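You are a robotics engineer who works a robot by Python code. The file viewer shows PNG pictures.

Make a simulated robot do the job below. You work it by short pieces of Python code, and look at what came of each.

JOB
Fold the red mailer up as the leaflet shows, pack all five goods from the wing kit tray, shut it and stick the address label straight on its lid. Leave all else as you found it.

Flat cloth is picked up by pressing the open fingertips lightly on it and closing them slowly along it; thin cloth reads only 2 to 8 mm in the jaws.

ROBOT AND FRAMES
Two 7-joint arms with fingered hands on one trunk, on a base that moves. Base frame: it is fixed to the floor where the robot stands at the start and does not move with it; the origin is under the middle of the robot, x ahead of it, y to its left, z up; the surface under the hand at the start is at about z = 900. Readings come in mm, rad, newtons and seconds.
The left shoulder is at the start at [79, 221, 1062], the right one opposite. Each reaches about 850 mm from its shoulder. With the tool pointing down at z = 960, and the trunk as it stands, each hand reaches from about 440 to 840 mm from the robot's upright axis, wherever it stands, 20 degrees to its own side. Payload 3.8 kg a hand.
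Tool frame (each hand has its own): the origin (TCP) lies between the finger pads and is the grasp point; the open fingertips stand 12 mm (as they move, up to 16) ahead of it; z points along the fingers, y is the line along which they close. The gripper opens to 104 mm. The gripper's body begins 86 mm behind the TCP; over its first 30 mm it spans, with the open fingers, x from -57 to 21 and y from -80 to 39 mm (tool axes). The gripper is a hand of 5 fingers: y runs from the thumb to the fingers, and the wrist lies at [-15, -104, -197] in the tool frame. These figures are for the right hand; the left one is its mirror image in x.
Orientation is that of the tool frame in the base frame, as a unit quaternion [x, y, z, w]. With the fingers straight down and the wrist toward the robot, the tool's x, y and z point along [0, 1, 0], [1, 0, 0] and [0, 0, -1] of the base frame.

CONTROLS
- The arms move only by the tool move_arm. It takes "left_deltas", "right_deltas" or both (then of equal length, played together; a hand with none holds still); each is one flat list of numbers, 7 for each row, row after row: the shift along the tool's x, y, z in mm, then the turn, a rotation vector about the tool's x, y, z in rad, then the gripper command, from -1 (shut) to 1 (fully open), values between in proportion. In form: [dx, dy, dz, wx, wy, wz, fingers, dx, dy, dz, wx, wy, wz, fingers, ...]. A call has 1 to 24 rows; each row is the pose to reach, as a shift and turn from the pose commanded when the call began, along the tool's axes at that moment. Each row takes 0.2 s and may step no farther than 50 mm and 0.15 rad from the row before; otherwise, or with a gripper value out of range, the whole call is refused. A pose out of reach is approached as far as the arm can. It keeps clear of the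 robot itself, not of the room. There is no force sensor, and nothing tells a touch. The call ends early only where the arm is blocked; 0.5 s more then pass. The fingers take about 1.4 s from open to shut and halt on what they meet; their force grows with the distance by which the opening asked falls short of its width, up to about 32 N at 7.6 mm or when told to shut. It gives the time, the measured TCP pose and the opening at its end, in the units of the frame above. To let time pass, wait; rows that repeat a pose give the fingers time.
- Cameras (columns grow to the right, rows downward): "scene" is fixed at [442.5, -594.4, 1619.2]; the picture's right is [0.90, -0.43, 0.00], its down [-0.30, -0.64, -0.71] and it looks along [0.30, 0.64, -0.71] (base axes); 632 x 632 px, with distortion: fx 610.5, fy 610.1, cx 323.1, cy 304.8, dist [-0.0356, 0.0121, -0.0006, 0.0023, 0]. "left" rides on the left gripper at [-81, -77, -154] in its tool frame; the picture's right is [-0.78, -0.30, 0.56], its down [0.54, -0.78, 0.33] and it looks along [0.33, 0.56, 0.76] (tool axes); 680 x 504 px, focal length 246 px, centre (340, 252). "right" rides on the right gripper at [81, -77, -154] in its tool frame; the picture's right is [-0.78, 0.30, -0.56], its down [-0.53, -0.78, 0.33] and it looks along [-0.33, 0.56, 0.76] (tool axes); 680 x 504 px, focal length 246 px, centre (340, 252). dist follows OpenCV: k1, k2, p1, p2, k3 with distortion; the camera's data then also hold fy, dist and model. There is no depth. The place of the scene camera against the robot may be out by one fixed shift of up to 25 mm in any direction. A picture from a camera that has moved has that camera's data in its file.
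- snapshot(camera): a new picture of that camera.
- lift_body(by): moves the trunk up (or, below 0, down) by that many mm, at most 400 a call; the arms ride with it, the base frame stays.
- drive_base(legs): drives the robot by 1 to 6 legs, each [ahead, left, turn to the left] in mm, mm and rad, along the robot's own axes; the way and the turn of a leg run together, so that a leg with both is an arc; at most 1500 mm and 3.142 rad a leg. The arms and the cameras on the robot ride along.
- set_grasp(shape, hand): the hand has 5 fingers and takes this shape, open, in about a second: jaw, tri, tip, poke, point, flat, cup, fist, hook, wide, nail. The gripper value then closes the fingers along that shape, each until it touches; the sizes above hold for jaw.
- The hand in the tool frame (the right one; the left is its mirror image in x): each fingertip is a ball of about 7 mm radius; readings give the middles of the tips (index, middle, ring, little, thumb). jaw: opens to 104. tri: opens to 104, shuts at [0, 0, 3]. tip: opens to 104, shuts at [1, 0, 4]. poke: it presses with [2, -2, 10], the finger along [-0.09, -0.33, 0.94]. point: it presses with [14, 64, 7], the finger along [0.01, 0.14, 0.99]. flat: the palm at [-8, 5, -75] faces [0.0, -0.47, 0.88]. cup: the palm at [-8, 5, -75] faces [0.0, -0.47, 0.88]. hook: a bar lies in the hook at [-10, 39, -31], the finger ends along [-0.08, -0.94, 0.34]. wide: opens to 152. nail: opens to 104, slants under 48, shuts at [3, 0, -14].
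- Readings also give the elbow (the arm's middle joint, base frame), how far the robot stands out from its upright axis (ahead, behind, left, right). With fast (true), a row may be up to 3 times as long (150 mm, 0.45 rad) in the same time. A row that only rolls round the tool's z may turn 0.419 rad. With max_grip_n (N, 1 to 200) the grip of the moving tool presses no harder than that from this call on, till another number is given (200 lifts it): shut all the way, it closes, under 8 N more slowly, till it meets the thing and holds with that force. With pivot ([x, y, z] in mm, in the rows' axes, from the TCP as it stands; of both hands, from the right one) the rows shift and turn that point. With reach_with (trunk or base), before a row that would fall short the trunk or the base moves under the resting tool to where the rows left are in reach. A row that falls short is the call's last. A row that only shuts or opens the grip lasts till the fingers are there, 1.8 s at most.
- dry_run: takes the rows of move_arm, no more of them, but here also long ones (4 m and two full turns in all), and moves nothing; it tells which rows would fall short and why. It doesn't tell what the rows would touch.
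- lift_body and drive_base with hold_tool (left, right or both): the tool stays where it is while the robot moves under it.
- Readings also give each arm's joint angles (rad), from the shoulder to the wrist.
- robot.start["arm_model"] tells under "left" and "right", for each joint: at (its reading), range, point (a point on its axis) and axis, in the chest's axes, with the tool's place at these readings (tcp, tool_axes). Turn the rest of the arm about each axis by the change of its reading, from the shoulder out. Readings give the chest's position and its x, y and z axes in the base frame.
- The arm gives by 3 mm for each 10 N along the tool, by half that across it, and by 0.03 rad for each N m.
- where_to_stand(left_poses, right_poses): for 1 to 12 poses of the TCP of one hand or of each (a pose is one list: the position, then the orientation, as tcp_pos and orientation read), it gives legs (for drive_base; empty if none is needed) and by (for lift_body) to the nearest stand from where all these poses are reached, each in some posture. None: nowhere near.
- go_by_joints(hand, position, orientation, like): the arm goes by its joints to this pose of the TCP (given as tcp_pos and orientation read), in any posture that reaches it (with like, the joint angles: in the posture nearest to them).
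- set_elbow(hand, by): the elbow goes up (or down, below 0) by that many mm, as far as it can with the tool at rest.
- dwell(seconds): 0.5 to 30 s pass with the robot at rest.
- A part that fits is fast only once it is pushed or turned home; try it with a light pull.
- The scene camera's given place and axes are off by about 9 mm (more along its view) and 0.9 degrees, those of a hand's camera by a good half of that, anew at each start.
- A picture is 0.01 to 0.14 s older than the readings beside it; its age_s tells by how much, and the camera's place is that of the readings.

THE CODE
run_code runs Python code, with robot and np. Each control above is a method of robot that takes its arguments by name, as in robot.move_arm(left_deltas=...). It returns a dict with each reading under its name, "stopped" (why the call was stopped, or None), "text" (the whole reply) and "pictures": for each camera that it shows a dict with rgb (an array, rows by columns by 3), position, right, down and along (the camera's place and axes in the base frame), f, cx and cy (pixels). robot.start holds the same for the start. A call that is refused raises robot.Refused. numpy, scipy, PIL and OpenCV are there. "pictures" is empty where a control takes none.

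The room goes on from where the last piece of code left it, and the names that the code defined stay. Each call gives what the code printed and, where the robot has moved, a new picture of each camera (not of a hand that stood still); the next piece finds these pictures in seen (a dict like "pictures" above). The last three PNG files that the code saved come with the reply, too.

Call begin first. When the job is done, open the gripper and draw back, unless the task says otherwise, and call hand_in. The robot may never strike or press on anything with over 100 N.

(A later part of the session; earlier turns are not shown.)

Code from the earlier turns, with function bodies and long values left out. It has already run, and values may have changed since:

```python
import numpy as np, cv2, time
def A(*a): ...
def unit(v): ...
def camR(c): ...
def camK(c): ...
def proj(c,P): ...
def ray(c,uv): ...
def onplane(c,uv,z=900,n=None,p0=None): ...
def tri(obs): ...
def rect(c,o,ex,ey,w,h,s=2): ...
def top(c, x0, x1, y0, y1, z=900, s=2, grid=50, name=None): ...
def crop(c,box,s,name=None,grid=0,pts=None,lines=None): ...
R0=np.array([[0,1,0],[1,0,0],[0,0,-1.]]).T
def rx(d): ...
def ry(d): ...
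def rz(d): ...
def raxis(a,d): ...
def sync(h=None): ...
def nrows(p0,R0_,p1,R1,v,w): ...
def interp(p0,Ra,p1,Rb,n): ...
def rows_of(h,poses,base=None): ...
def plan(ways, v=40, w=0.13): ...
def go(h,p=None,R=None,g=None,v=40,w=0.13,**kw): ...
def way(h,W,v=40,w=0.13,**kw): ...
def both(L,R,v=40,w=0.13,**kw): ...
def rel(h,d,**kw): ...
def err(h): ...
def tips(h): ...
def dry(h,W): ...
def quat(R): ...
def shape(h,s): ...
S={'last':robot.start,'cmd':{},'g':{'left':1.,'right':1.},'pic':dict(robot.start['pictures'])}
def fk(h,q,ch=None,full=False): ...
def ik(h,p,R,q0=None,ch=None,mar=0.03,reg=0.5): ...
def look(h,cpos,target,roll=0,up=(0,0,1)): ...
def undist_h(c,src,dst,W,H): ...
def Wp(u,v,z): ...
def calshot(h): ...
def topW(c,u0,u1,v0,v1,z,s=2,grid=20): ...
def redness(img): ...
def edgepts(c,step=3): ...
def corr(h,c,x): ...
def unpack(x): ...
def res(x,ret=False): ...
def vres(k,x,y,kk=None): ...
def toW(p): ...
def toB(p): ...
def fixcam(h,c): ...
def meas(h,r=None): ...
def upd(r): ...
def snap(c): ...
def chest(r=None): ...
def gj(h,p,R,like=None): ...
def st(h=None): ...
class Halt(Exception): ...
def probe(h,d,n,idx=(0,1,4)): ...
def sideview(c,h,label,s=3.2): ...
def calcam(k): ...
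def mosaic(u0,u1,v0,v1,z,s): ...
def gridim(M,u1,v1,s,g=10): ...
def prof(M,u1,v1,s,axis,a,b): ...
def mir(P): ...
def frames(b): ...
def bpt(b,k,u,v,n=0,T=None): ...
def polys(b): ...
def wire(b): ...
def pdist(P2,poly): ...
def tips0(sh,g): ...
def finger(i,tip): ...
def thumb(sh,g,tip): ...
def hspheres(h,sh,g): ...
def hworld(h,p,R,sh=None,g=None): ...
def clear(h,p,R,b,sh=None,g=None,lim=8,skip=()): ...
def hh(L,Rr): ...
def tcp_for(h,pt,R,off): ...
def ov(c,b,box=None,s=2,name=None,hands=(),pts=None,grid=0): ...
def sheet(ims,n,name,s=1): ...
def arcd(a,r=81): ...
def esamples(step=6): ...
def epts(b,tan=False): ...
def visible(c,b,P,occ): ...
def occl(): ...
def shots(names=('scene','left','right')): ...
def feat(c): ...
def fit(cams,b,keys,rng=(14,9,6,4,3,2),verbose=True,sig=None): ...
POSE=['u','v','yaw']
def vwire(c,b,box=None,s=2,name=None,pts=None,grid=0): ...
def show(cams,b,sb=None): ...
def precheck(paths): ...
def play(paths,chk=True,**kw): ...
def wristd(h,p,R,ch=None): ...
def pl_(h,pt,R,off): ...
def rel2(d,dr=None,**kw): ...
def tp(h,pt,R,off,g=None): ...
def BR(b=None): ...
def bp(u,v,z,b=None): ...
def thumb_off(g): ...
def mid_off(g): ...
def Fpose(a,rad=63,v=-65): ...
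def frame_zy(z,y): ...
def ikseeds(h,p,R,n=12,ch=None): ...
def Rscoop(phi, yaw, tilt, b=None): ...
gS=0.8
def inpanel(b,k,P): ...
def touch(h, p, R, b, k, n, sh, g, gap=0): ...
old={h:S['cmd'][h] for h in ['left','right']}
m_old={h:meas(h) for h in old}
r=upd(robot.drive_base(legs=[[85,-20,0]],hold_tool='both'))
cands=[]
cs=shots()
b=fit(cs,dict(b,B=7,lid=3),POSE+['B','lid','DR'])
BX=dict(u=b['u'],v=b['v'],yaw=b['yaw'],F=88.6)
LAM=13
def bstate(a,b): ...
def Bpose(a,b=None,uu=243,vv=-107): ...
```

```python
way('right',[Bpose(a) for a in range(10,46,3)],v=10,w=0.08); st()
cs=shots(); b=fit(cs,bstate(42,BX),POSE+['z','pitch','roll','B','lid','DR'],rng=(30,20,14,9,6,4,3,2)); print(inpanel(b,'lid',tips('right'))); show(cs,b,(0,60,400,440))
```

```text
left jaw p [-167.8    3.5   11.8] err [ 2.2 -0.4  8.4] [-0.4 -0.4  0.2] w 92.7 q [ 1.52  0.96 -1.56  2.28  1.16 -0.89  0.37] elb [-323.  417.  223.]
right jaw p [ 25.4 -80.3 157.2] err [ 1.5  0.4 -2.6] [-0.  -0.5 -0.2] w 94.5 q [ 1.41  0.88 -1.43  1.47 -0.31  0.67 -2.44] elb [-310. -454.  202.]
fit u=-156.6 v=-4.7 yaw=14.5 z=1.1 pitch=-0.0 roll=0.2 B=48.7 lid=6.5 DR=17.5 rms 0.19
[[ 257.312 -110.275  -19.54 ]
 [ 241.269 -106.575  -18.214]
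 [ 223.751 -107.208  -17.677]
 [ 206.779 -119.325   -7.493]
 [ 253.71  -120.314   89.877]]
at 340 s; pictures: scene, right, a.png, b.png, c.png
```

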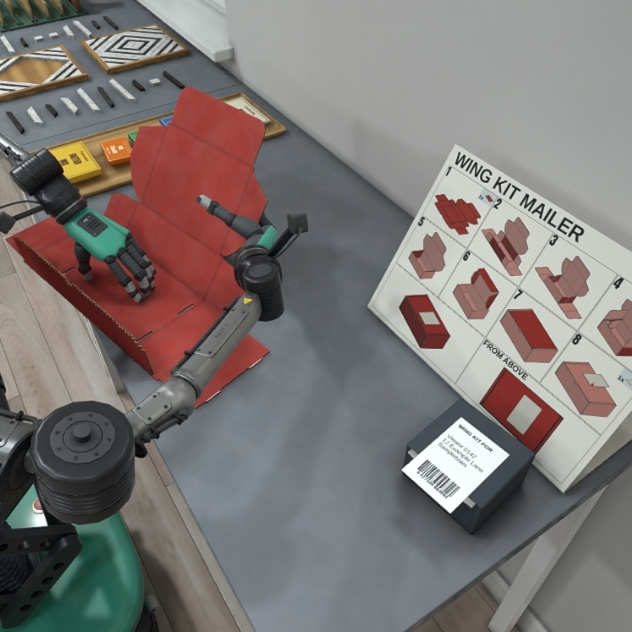

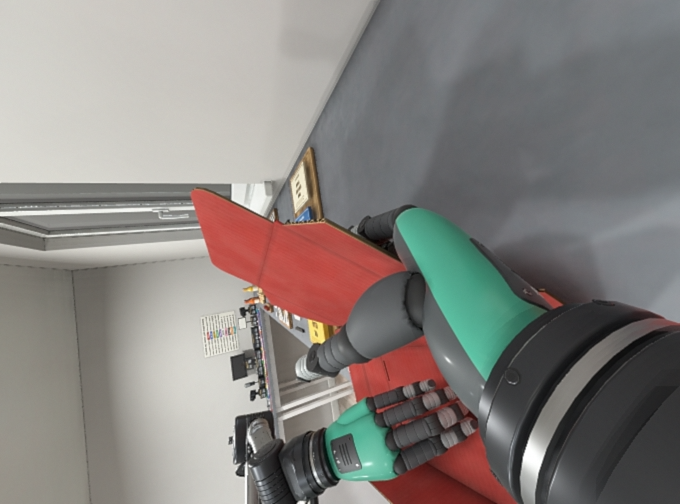

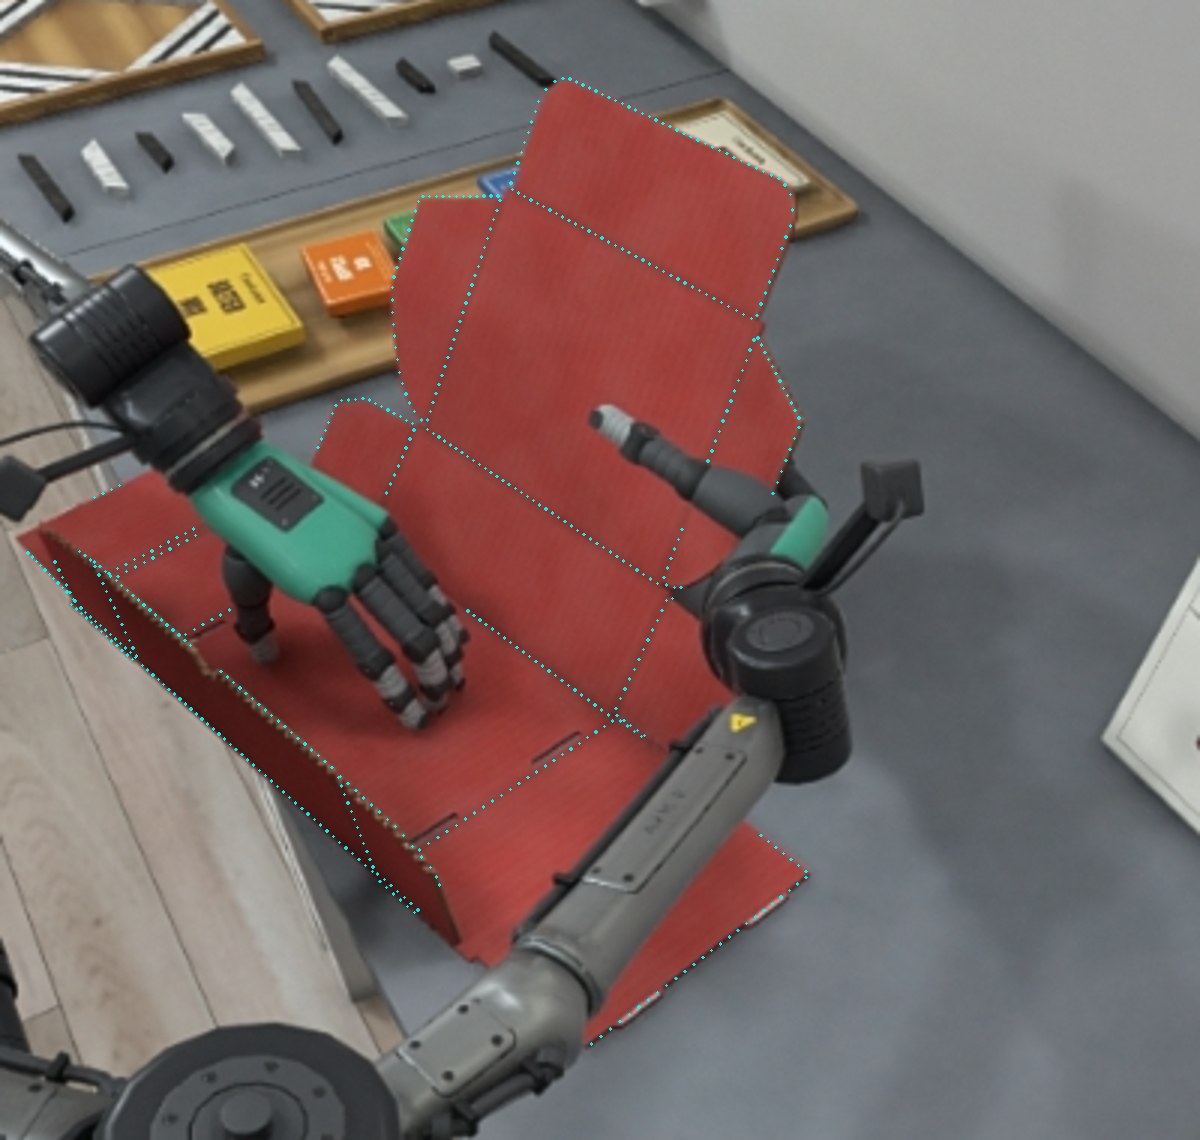

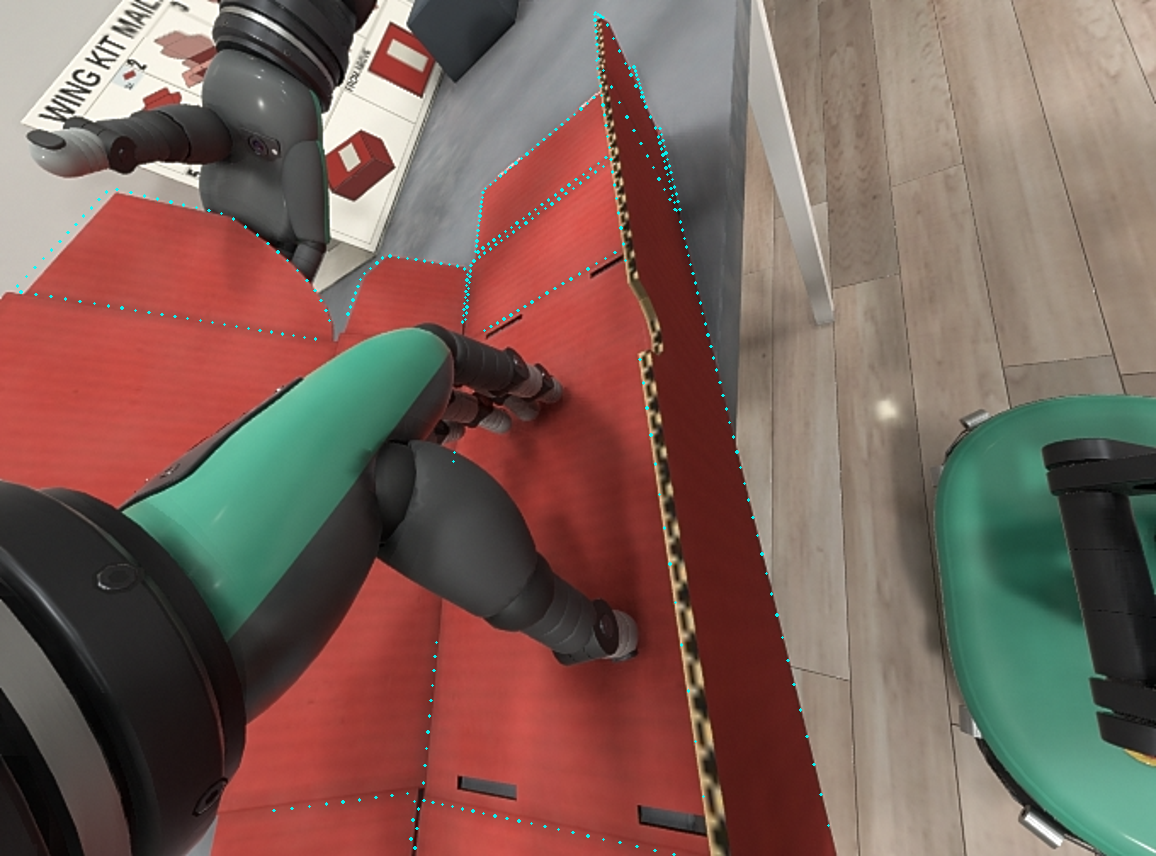

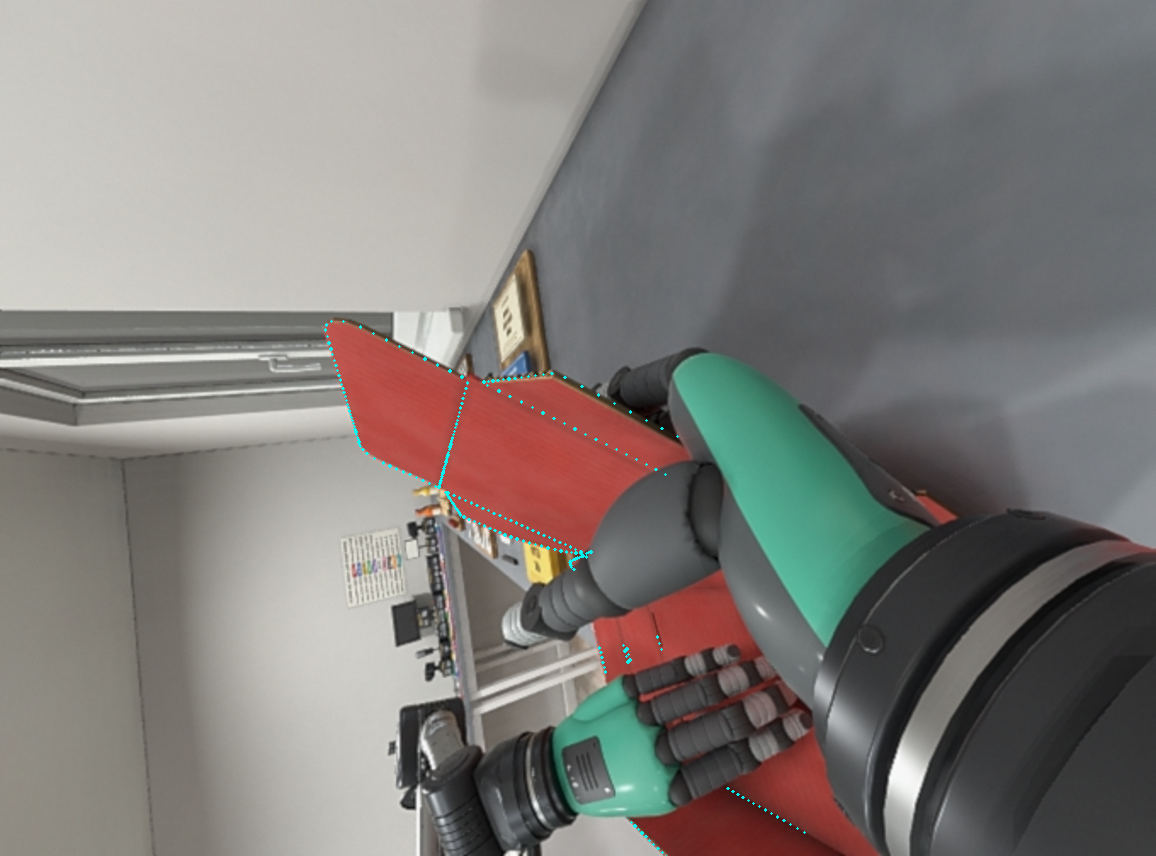

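```python
way('right',[Bpose(a) for a in range(46,83,3)],v=10,w=0.08); st()
cs=shots(); b=fit(cs,dict(BX,B=88,lid=7,DR=18),POSE+['B','lid','DR','F'],rng=(30,20,14,9,6,4,3,2)); print(inpanel(b,'lid',tips('right'))); show(cs[:1],b,(0,20,400,440))
```

```text
left jaw p [-169.8    3.3   11.7] err [ 0.1 -0.5  8.3] [-0.4 -0.4  0.2] w 92.3 q [ 1.52  0.96 -1.56  2.27  1.17 -0.89  0.36] elb [-323.  417.  223.]
right jaw p [ -85.5 -106.9  178.8] err [-0.5 -0.2 -1.8] [-0.  -0.3  0.1] w 94.5 q [ 0.99  1.14 -1.    1.88 -0.34  0.63 -3.  ] elb [-393. -502.  175.]
fit u=-156.3 v=-4.3 yaw=14.4 B=91.2 lid=3.1 DR=17.0 F=88.6 rms 0.17
[[ 256.659 -107.447  -25.011]
 [ 240.547 -106.852  -21.422]
 [ 223.687 -110.777  -18.604]
 [ 213.761 -125.575   -5.621]
 [ 270.061 -119.833   83.4  ]]
at 345 s; pictures: scene, right, a.png
```

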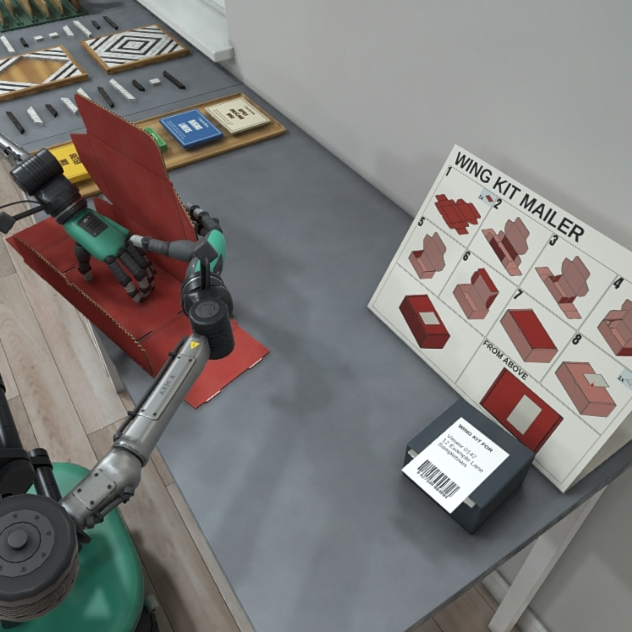

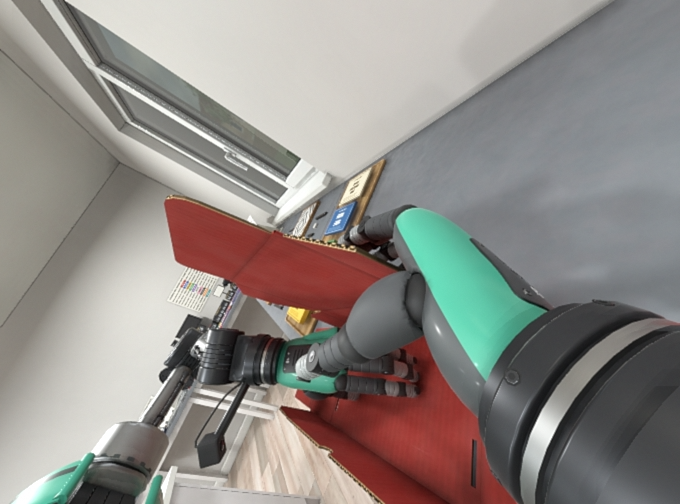

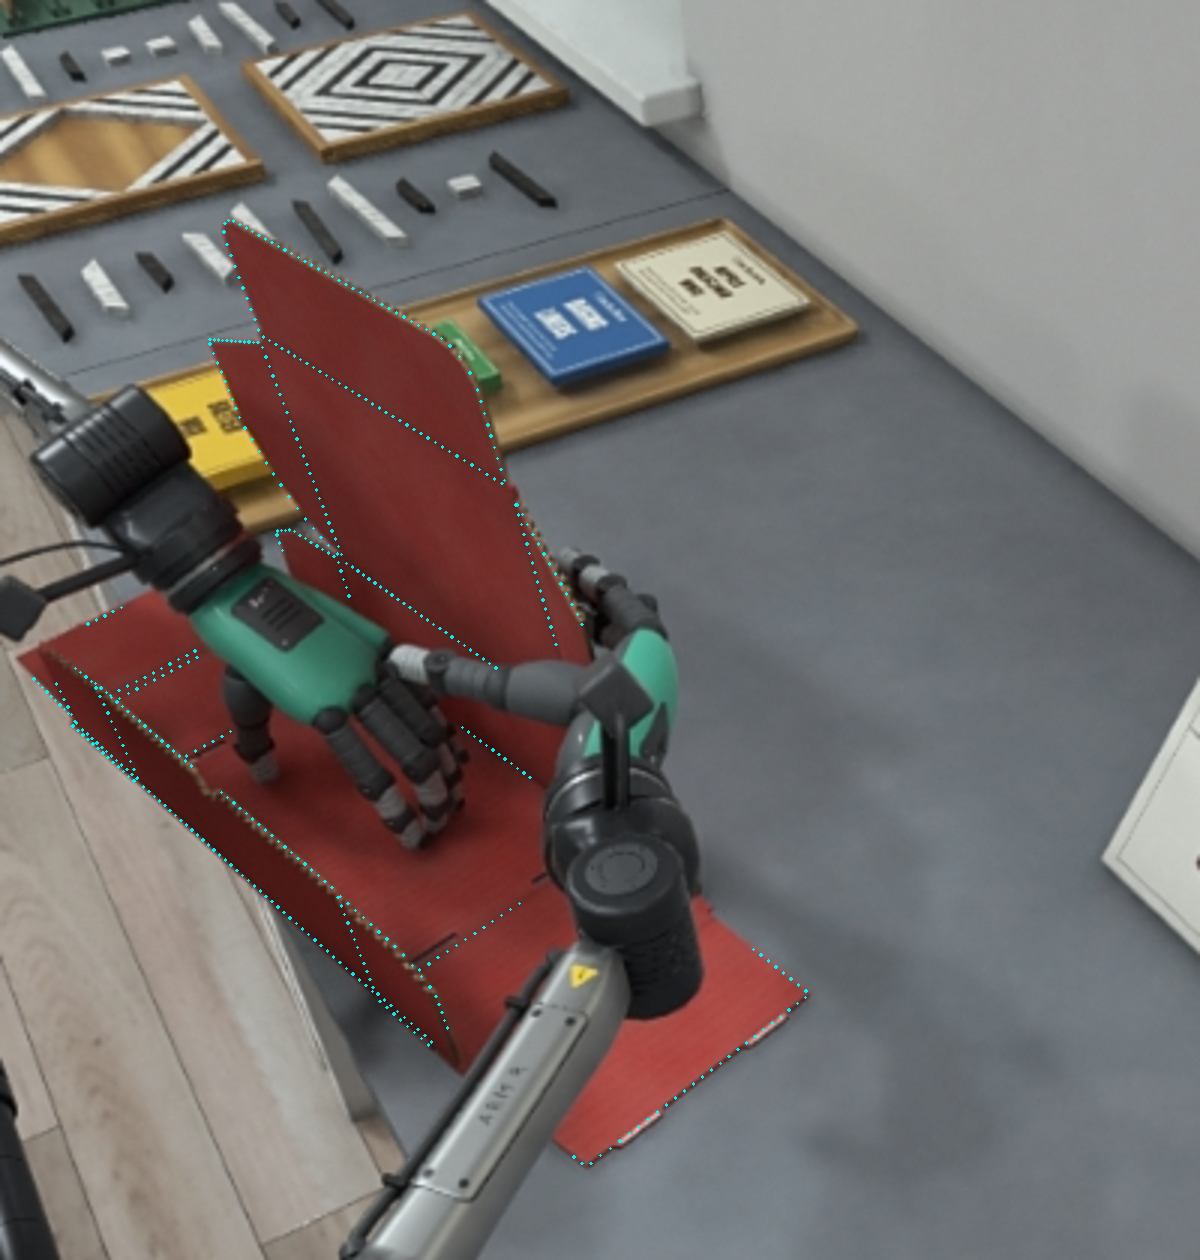

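```python
way('right',[Bpose(a) for a in range(79,42,-4)],v=12,w=0.1)
cs=shots(); b=fit(cs,dict(BX,B=60,lid=0,DR=10),POSE+['B','lid','DR','F'],rng=(30,20,14,9,6,4,3,2)); print(inpanel(b,'lid',tips('right')))
print(clear('right',*meas('right'),b,lim=20))
```

```text
fit u=-156.1 v=-4.2 yaw=14.5 B=54.9 lid=0.9 DR=16.3 F=88.8 rms 0.19
[[ 258.315 -110.347  -27.09 ]
 [ 242.307 -106.572  -25.568]
 [ 224.793 -107.12   -24.826]
 [ 206.18  -120.104  -26.072]
 [ 255.949 -120.624   82.338]]
{'lid': ('mid3', 17.9), 'DR': ('palm', 8.1)}
at 351 s; pictures: scene, right
```

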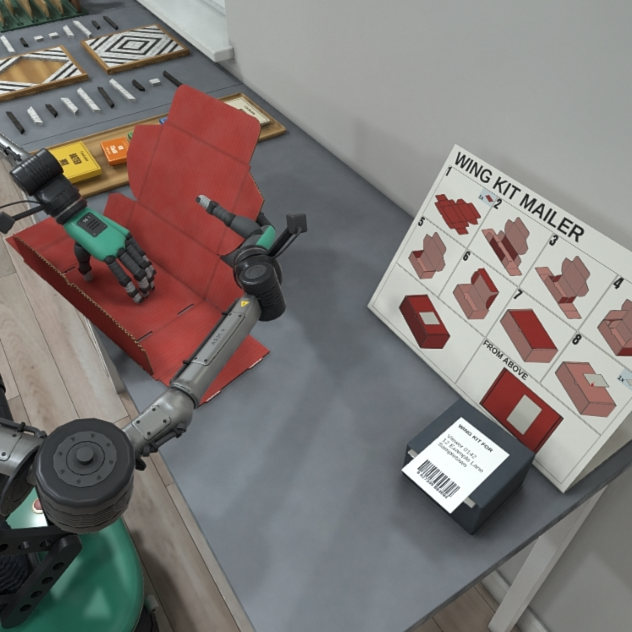

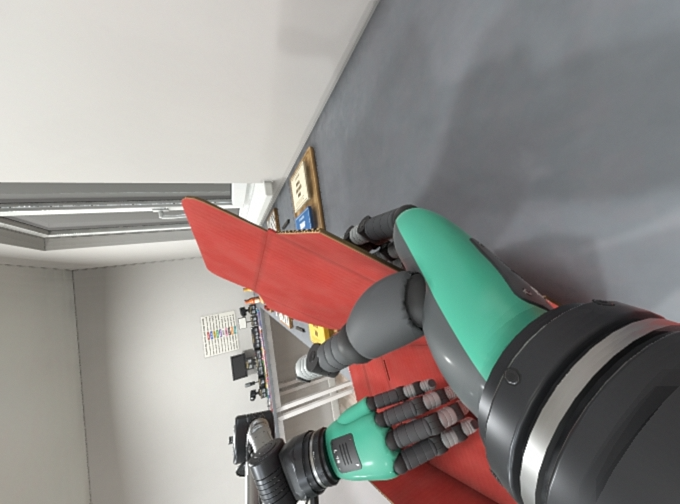

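```python
BX=b
p,R=S['cmd']['right']; go('right',p+BR()@A(0,-105,0),v=20)
rel('left',(0,0,12),v=4)
pl1=S['cmd']['left'][0]
print([clear('left',pl1+A(-k*0.1,0,k),S['cmd']['left'][1],BX,lim=15,skip=('base',)) for k in (40,80,120)])
rel('left',(-10,0,115),v=25)
r=upd(robot.drive_base(legs=[[-120,10,0]])); sync(); print(chest()[0]); st()
cs=shots(); BX=fit(cs,BX,POSE+['B','lid','DR','F'])
```

```text
[{}, {}, {}]
[-675.55   -18.224  265.4  ]
left jaw p [-304.    13.6  132.8] err [0. 0. 0.] [0. 0. 0.] w 101.9 q [ 1.72  0.95 -1.37  2.3   1.51 -1.1   0.35] elb [-442.  426.  270.]
right jaw p [ -69.9 -173.   158.6] err [0. 0. 0.] [0. 0. 0.] w 94.4 q [ 1.24  0.87 -1.12  1.19 -0.48  1.01 -2.41] elb [-444. -445.  184.]
fit u=-156.4 v=-5.8 yaw=14.4 B=56.3 lid=-0.6 DR=16.2 F=87.8 rms 0.21
at 359 s; pictures: scene, right, left
```

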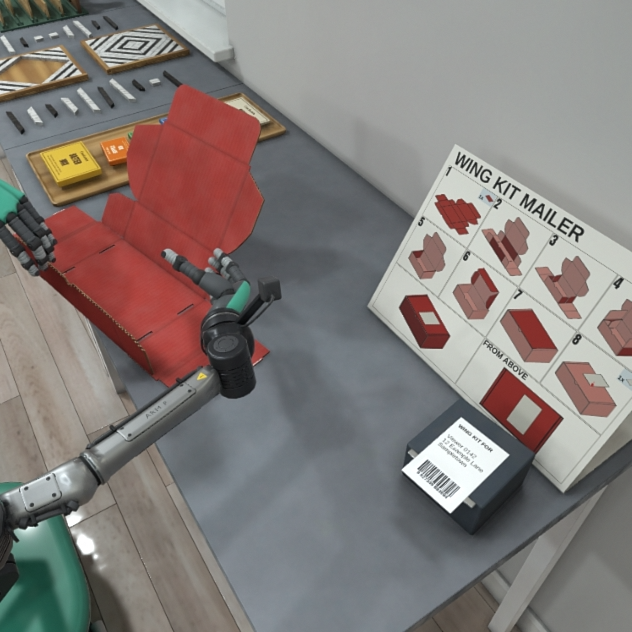

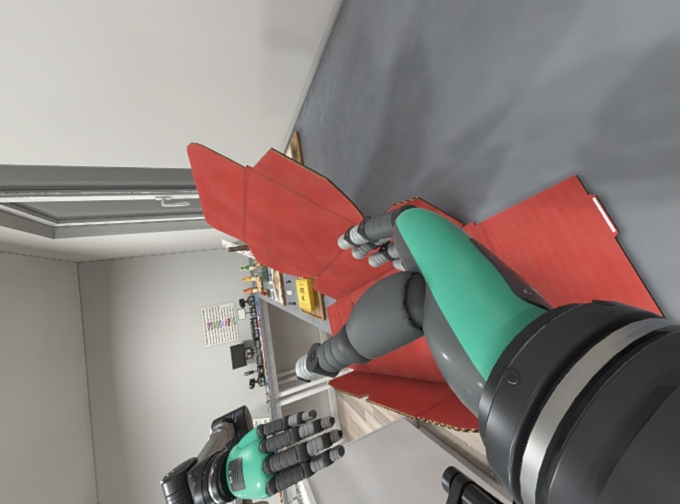

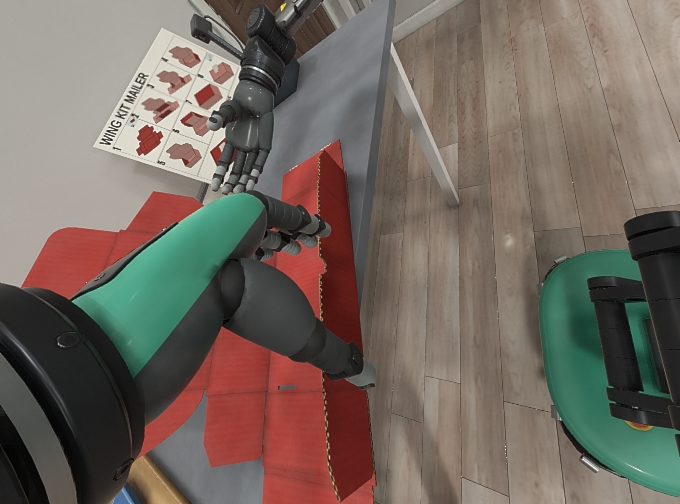

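```python
go('left',(-200,150,170),rz(-10)@ry(-5)@R0)
go('right',(-130,-230,260),v=30)
r=gj('right',(-130,-260,230),ry(-20)@R0,like=[1.3,0.8,-0.7,1.9,0.8,-1.4,0.8]); st()
shape('left','tri'); shape('right','tri')
def pinchF(b,s,v=103,roll=22,rad=60):
    R=BR(b)@rx(-s*roll)@ry(-2)@R0
    return bpt(b,'F',-81.2-rad,s*v,0),R
PL=pinchF(BX,1); PR=pinchF(BX,-1); print(PL[1][:,2],hh(PL,PR),wristd('left',*PL),wristd('right',*PR),clear('left',*PL,BX,'tri',-0.3,lim=12))
Bn=dict(BX,u=-168,v=-25,yaw=0); print(wristd('left',*pinchF(Bn,1)),wristd('right',*pinchF(Bn,-1)))
```

```text
left jaw p [-196.2  147.7  169.6] err [ 3.8 -2.3 -0.4] [0.2 0.  0.1] w 101.9 q [ 1.82  1.14 -1.39  2.21  1.2  -1.32  0.94] elb [-486.  456.  284.]
right jaw p [-131.  -259.3  229.6] err [-1.   0.7 -0.4] [ 0.2 -0.2 -0.2] w 94.5 q [ 1.38  1.14 -0.85  2.1   0.92 -1.35  0.85] elb [-493. -493.  240.]
[ 0.127 -0.354 -0.927] (129.1, 'cam', 'cam') 254 338 {'F': ('rng2', 11.1), 'eFL': ('rng2', -0.3)}
275 274
at 369 s; pictures: scene, right, left
```

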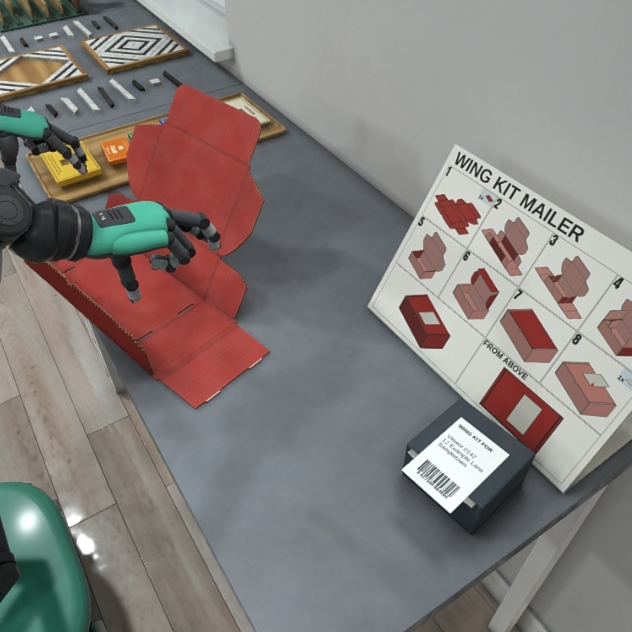

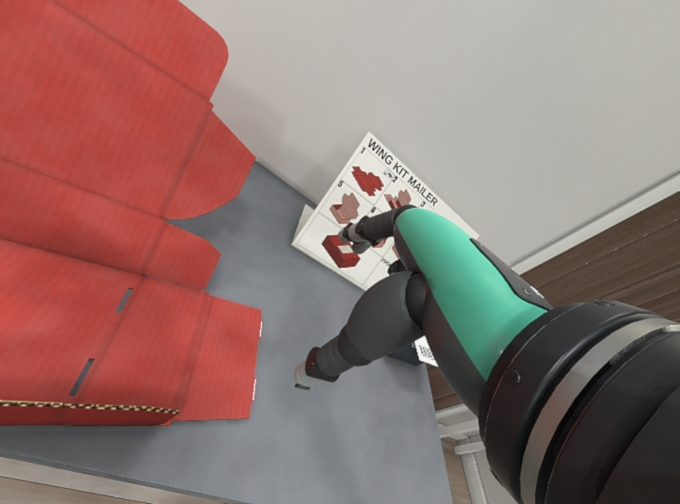

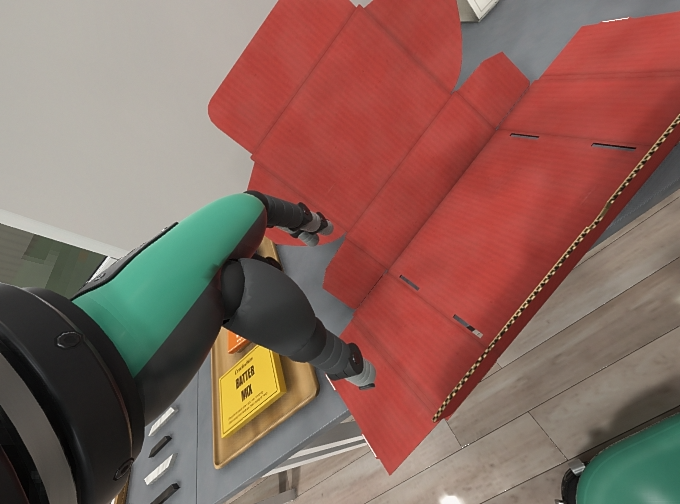

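```python
r=upd(robot.drive_base(legs=[[-70,-5,0]])); sync(); print(chest()[0])
pinchF.__defaults__=(98,12,64)
PL=pinchF(BX,1); PR=pinchF(BX,-1); print(hh(PL,PR),wristd('left',*PL),wristd('right',*PR),clear('left',*PL,BX,'tri',-0.3,lim=12))
both([(PL[0]+A(0,0,60),PL[1],-0.3),PL],[(PR[0]+A(0,0,60),PR[1],-0.3),PR],v=25); st()
cs=shots(); BX=fit(cs,BX,POSE+['B','F'])
print(inpanel(BX,'F',tips('left')[[0,1,4]]),inpanel(BX,'F',tips('right')[[0,1,4]]))
```

```text
[-742.292  -24.108  266.5  ]
(54.8, 'cam', 'cam') 336 399 {'F': ('rng2', 8.9), 'eFL': ('rng2', 8.9)}
left tri p [-263.6   68.6   66.1] err [-1.8  0.2 -0.4] [-0.  -0.3  0. ] w 34.9 q [ 1.65  0.88 -1.54  2.2   0.84 -1.42  1.7 ] elb [-494.  405.  247.]
right tri p [-213.8 -121.3   67.7] err [-0.7  0.2  1.2] [ 0.   0.1 -0.3] w 35.0 q [ 1.19  0.85 -1.    1.95  1.   -1.22  0.81] elb [-514. -448.  169.]
fit u=-156.1 v=-4.7 yaw=14.4 B=55.8 F=88.4 rms 0.18
[[-142.026   89.807   23.888]
 [-139.218  106.173   21.996]
 [-142.273   96.133  -28.867]] [[-144.041  -90.196   22.889]
 [-140.564 -107.051   23.708]
 [-142.677  -98.157  -27.702]]
at 373 s; pictures: scene, right, left
```

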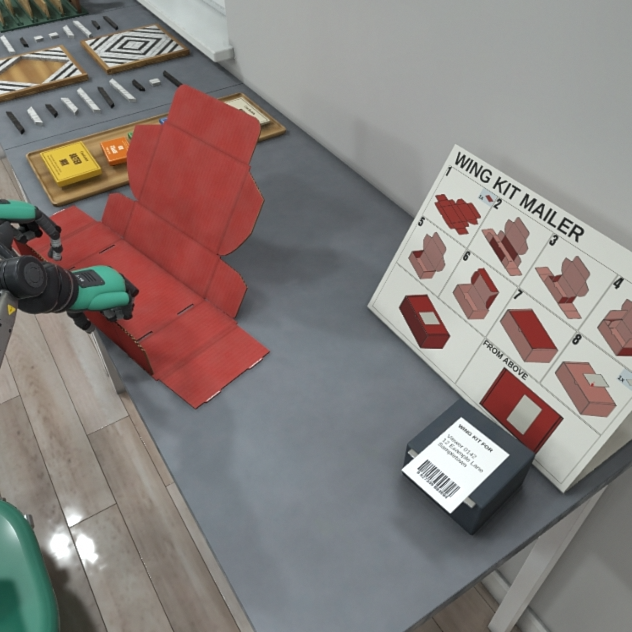

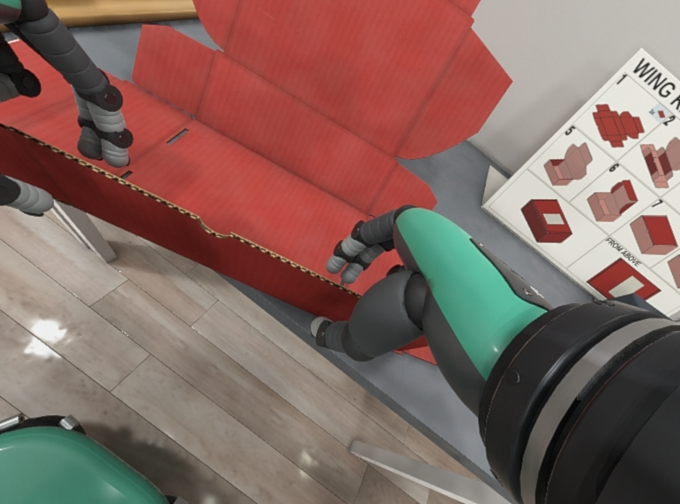

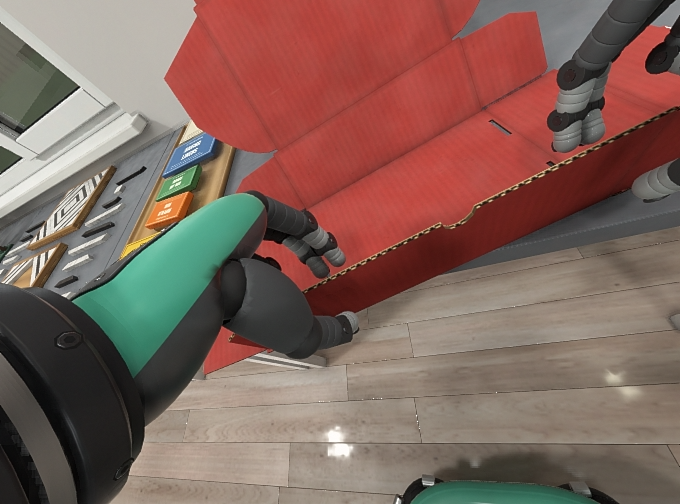

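```python
d=BR()@A(4,0,0); rel2(d); both([(None,None,-1)],[(None,None,-1)]); both([(None,)],[(None,)])
def carry(b0,b1,lift=3,n=10,hands=('left','right'),v=8):
    P0={h:S['cmd'][h] for h in hands}; W={h:[] for h in hands}
    for t,z in [(0,lift)]+[(t,lift) for t in np.arange(1,n+1)/n]+[(1,0)]:
        o0=A(b0['u'],b0['v'],0); o=o0+t*(A(b1['u'],b1['v'],0)-o0); Q=rz(t*(b1['yaw']-b0['yaw']))
        for h in hands: W[h].append((o+Q@(P0[h][0]-o0)+A(0,0,z),Q@P0[h][1]))
    play(plan(W,v,0.1))
Bn=dict(BX,u=-169,v=-25,yaw=-0.5); carry(BX,Bn); st()
both([(None,None,-0.3)],[(None,None,-0.3)]); both([(None,)],[(None,)]); rel2((0,0,60),v=20)
cs=shots(); BX=fit(cs,Bn,POSE+['B','F','lid','DR']); show(cs[:1],BX,(0,40,400,460))
```

```text
left tri p [-250.5   73.7   68.2] err [-2.2  0.9  1.7] [-0.2 -0.4  0.2] w 0.0 q [ 1.62  0.97 -1.52  2.15  0.93 -1.18  1.37] elb [-513.  421.  247.]
right tri p [-250.8 -122.5   67.1] err [-0.8  0.7  0.6] [ 0.2 -0.1  0.2] w 0.0 q [ 1.16  0.88 -1.02  2.15  0.8  -1.38  1.2 ] elb [-520. -453.  172.]
fit u=-171.1 v=-24.3 yaw=0.3 B=54.1 F=89.0 lid=-1.3 DR=15.7 rms 0.18
at 384 s; pictures: scene, right, left, a.png
```

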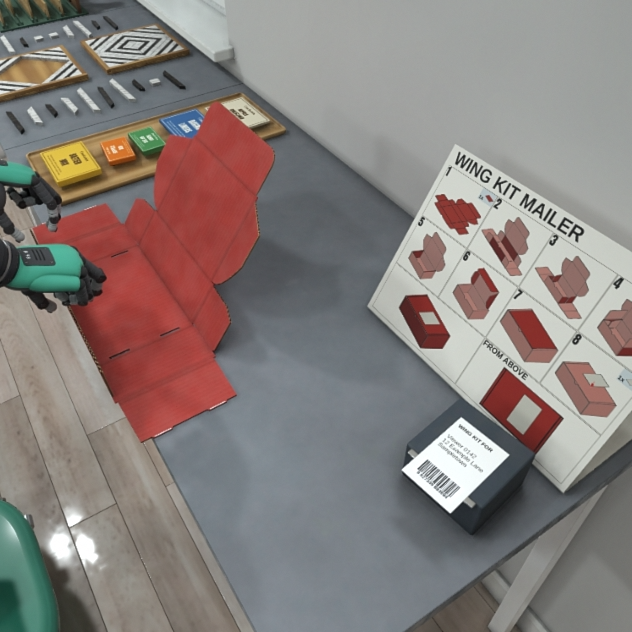

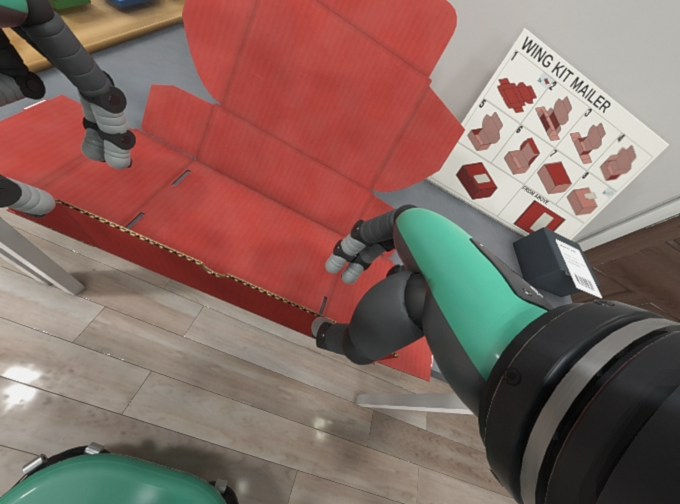

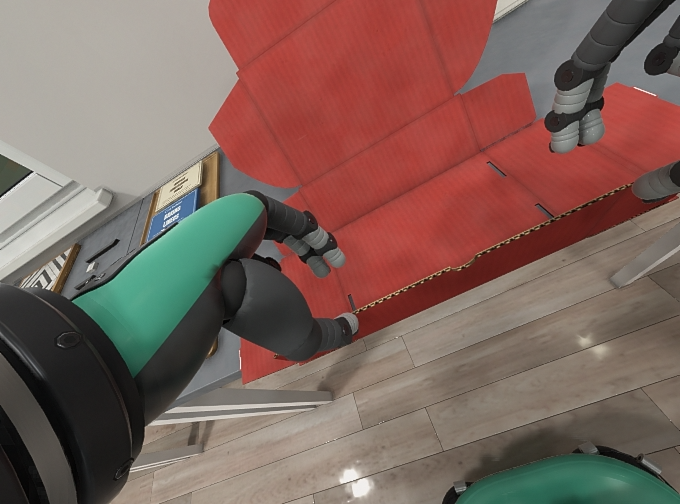

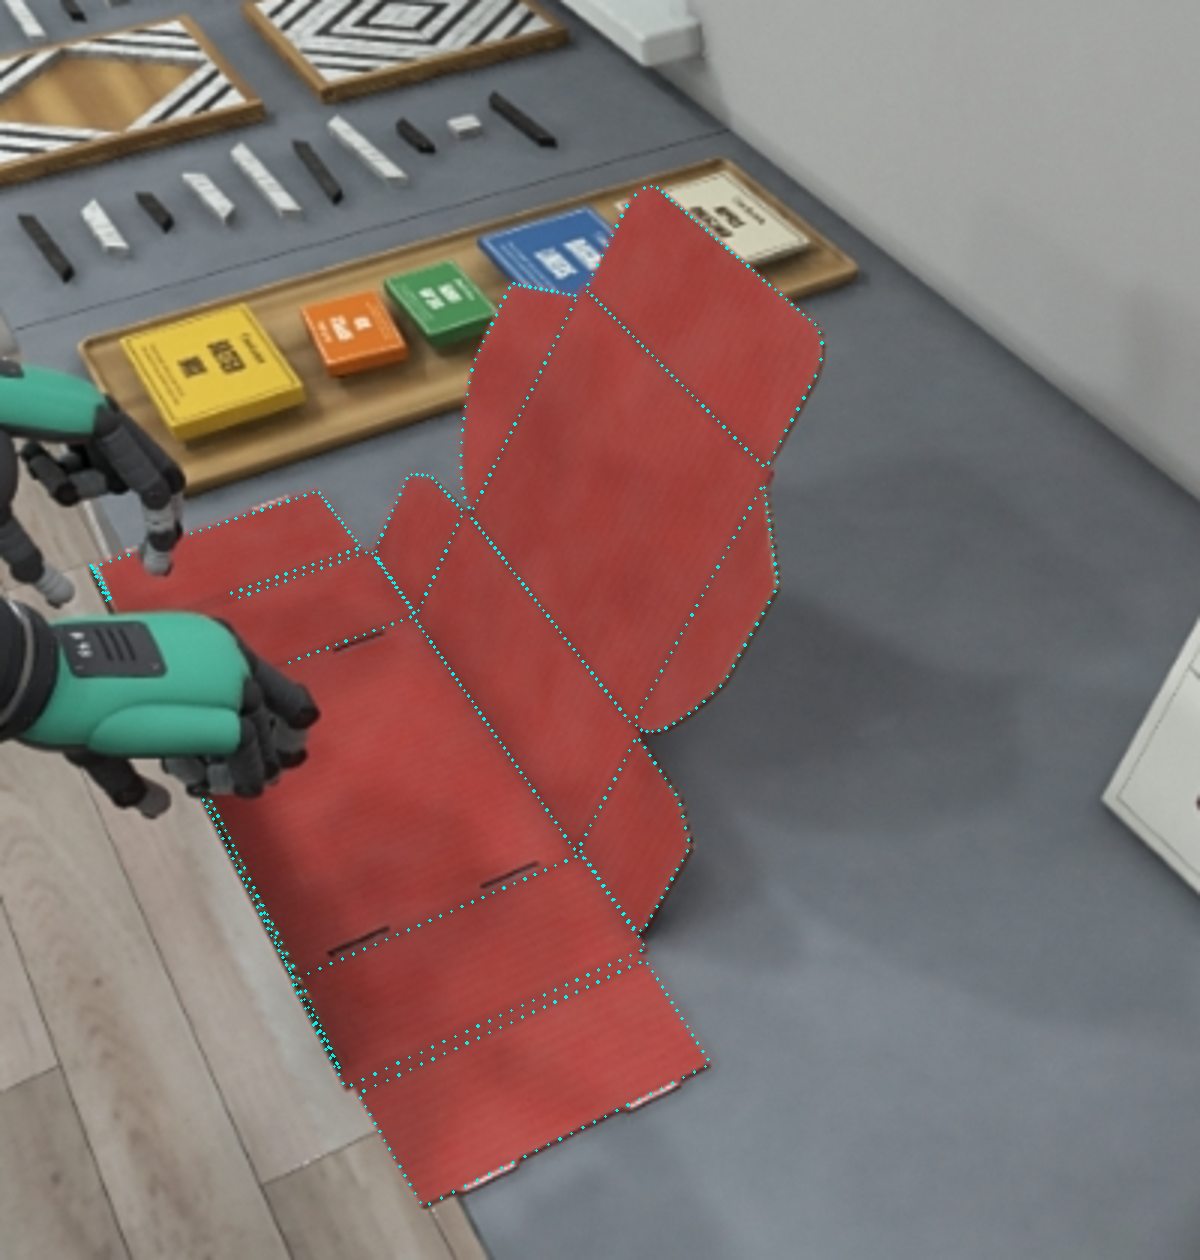

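```python
both([((-200,170,190),ry(-10)@R0)],[((-200,-250,190),ry(-10)@R0)])
r=upd(robot.drive_base(legs=[[100,0,0]])); sync(); print(chest()[0])
def minclear(h,p,R,bs,sh,g,skip):
    m=99;w=None
    for b_ in bs:
        c=clear(h,p,R,b_,sh,g,lim=99,skip=skip); c.pop('table',None)
        for k,(n,d) in c.items():
            if d<m: m=d; w=(k,n,b_.get('B'))
    return m,w
bs=[dict(BX,B=a,lid=5) for a in (95,110,124)]
out=[]
for yaw in (0,-20,-40):
  for lean in (20,35,45):
    for g in (0.6,1.0):
      for vv in (150,170,190):
        for uu in (-5,5,15):
            R=BR()@rz(yaw)@rx(-lean)@R0; p=tcp_for('left',bp(uu,vv,10),R,A(0,0,3))
            m,w=minclear('left',p,R,bs,'tip',g,('base','SL','PL','IL'))
            if m>6: out.append((vv,-g,-m,yaw,lean,uu,w,wristd('left',p,R)))
for o in sorted(out)[:14]: print(o)
LAM=6
for a in [40,60,90,110,122]:
    p,R,_=Bpose(a); print(a,p.round(),wristd('right',p,R),clear('right',p,R,bstate(a,BX),'jaw',gS,lim=25))
```

```text
[-646.202  -23.699  266.   ]
40 [   5. -142.  152.] 526 {'lid': ('rng3', 0.2), 'DR': ('idx3', 1.6)}
60 [ -51. -142.  177.] 480 {'lid': ('rng3', 0.2), 'DR': ('rng3', 2.1)}
90 [-140. -141.  181.] 409 {'lid': ('rng3', 0.2), 'DR': ('rng3', 1.0)}
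110 [-196. -140.  160.] 362 {'lid': ('rng3', 0.2), 'DR': ('rng3', 0.4)}
122 [-227. -139.  138.] 339 {'lid': ('rng3', 0.2), 'DR': ('rng3', 0.2)}
at 387 s; pictures: scene, right, left
```

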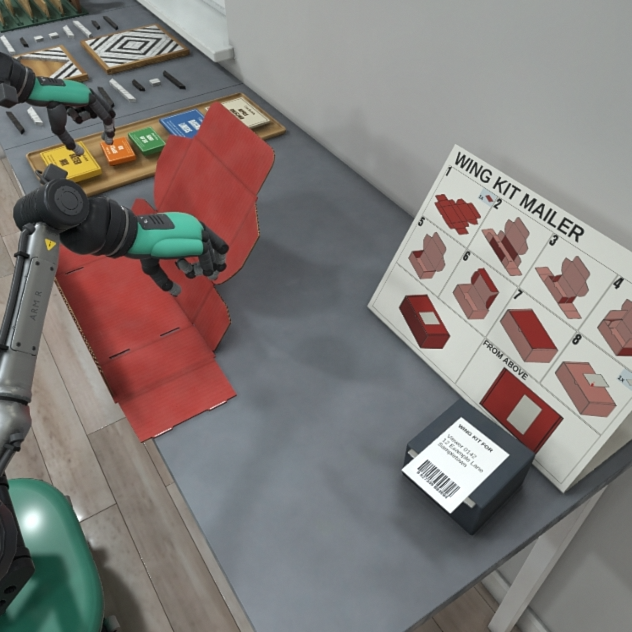

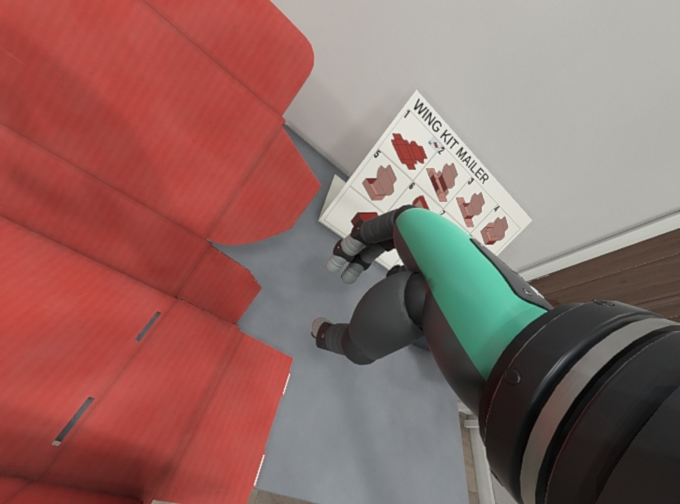

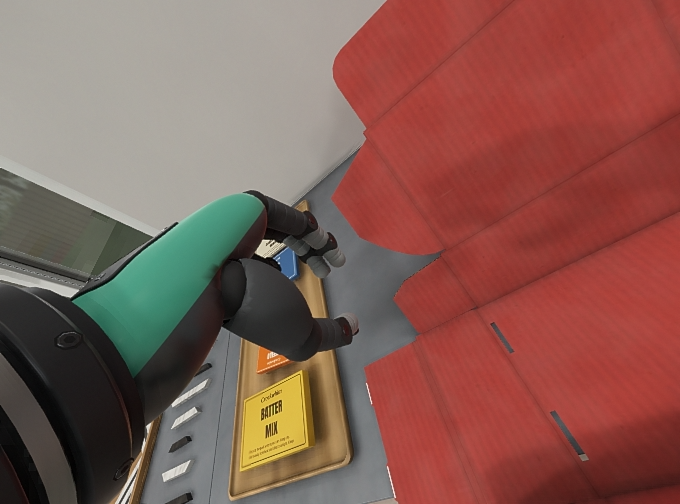

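```python
out=[]
for yaw in (15,0,-20,-45,-70):
  for lean in (0,20,35,45):
    for g in (0.2,0.6,1.0):
      for vv in (150,170,190,210,230):
        for uu in (-15,-5,5):
            R=BR()@rz(yaw)@rx(-lean)@R0; p=tcp_for('left',bp(uu,vv,10),R,A(0,0,3))
            th=inpanel(BX,'base',p+R@thumb_off(g))
            if th[0]<-53 or th[1]>285: continue
            m,w=minclear('left',p,R,bs,'tip',g,('base','SL','PL','IL'))
            if m>2: out.append((vv,-g,-m,yaw,lean,uu,w,wristd('left',p,R)))
import itertools
for k,gr in itertools.groupby(sorted(out),key=lambda o:o[:2]):
    for o in list(gr)[:3]: print(o)
```

```text
(150, -0.6, -3.8, 15, 45, -5, ('eBL', 'idx1', 124), 317)
(150, -0.2, -6.3, 15, 45, -5, ('eBL', 'idx1', 124), 317)
(150, -0.2, -5.2, 15, 35, -15, ('eFL', 'th1', 95), 302)
(150, -0.2, -3.2, 15, 45, -15, ('eFL', 'th1', 95), 308)
(170, -0.6, -6.8, 15, 45, -5, ('eBL', 'idx2', 124), 320)
(170, -0.2, -8.4, 15, 45, -5, ('eBL', 'idx1', 124), 320)
(170, -0.2, -5.2, 15, 35, -15, ('eFL', 'th1', 95), 304)
(170, -0.2, -3.2, 15, 35, -5, ('eBL', 'idx1', 124), 314)
(190, -1.0, -4.7, 15, 35, 5, ('eBL', 'idx3', 124), 326)
(190, -1.0, -4.7, 15, 45, 5, ('eBL', 'idx3', 124), 334)
(190, -0.6, -14.4, 15, 45, -5, ('eFL', 'th2', 95), 325)
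(190, -0.6, -13.2, 15, 35, -5, ('eBL', 'idx2', 124), 317)
(190, -0.6, -9.6, 15, 45, 5, ('eBL', 'idx3', 124), 334)
(190, -0.2, -17.8, 15, 45, -5, ('eFL', 'th1', 95), 325)
(190, -0.2, -15.3, 15, 35, -5, ('eBL', 'idx2', 124), 317)
(190, -0.2, -12.5, 15, 45, 5, ('eBL', 'idx2', 124), 334)
(210, -1.0, -19.8, 15, 35, 5, ('eFL', 'th3', 95), 331)
(210, -1.0, -19.6, 15, 45, 5, ('eFL', 'th3', 95), 340)
(210, -1.0, -4.0, -70, 0, -15, ('DL', 'mid1', 124), 411)
(210, -0.6, -22.3, 15, 35, 5, ('eBL', 'idx3', 124), 331)
(210, -0.6, -22.3, 15, 45, 5, ('eBL', 'idx3', 124), 340)
(210, -0.6, -17.5, 15, 45, -5, ('eFL', 'th2', 95), 331)
(210, -0.2, -26.2, 15, 45, 5, ('eBL', 'idx3', 124), 340)
(210, -0.2, -24.5, 15, 35, 5, ('DL', 'cam', 124), 331)
(210, -0.2, -23.9, 15, 45, -5, ('eFL', 'th2', 95), 331)
(230, -1.0, -24.2, 15, 35, 5, ('eFL', 'th3', 95), 336)
(230, -1.0, -24.2, 15, 45, 5, ('eFL', 'th3', 95), 346)
(230, -1.0, -8.1, -20, 35, 5, ('eBL', 'idx3', 124), 428)
(230, -0.6, -34.4, 15, 35, 5, ('eFL', 'th3', 95), 336)
(230, -0.6, -34.4, 15, 45, 5, ('eFL', 'th3', 95), 346)
(230, -0.6, -27.4, 0, 35, 5, ('eBL', 'idx3', 124), 373)
(230, -0.2, -41.1, 15, 45, 5, ('eBL', 'idx3', 124), 346)
(230, -0.2, -38.8, 15, 35, 5, ('DL', 'cam', 124), 336)
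(230, -0.2, -37.2, 0, 45, -5, ('eBL', 'idx3', 124), 381)
at 387 s; pictures: none, as the robot has not moved
```

```python
shape('left','tip'); shape('right','jaw')
RL=BR()@rz(18)@rx(-34)@R0; pL=tcp_for('left',bp(-3,190,10),RL,A(0,0,3))
print(minclear('left',pL,RL,bs,'tip',0.6,('base','SL','PL','IL')),wristd('left',pL,RL))
way('left',[(pL+A(20,10,130),RL,0.6),(pL+A(0,0,15),)],v=25); go('left',pL+A(0,0,-8),v=4); st('left'); print(tips('left')[[0,4]])
p,R,_=Bpose(44); print(clear('right',p,R,BX,'jaw',gS,lim=25))
way('right',[(A(-110,-280,200),rz(15)@rx(-10)@ry(-20)@R0,gS),(p+A(-10,-105,5),R)],v=30); st('right')
go('right',p,v=15); st('right')
```

```text
(14.1, ('eBL', 'idx2', 124)) 311
left tip p [-173.3  170.    13.1] err [2.4 2.6 8.6] [-0.1 -0.4 -0.1] w 81.0 q [ 1.32  1.42 -1.5   2.28  0.67 -0.72  1.75] elb [-536.  483.  238.]
[[-128.989  180.634    8.989]
 [-212.321  150.025   12.715]]
{'lid': ('rng3', 17.7), 'eBR': ('lit1', 23.2), 'DR': ('lit1', 7.2)}
right jaw p [ -14.7 -248.   163.7] err [ 1.  -0.6  0.3] [0.4 0.2 0. ] w 92.9 q [ 0.92  0.87 -0.58  1.27  2.23 -0.97  1.1 ] elb [-446. -457.  137.]
right jaw p [  -3.1 -143.3  159.4] err [ 2.6 -0.9  1. ] [ 0.4 -0.   0.2] w 92.9 q [ 0.96  0.74 -0.69  1.37  2.06 -0.78  1.26] elb [-420. -428.  123.]
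at 401 s; pictures: scene, right, left
```

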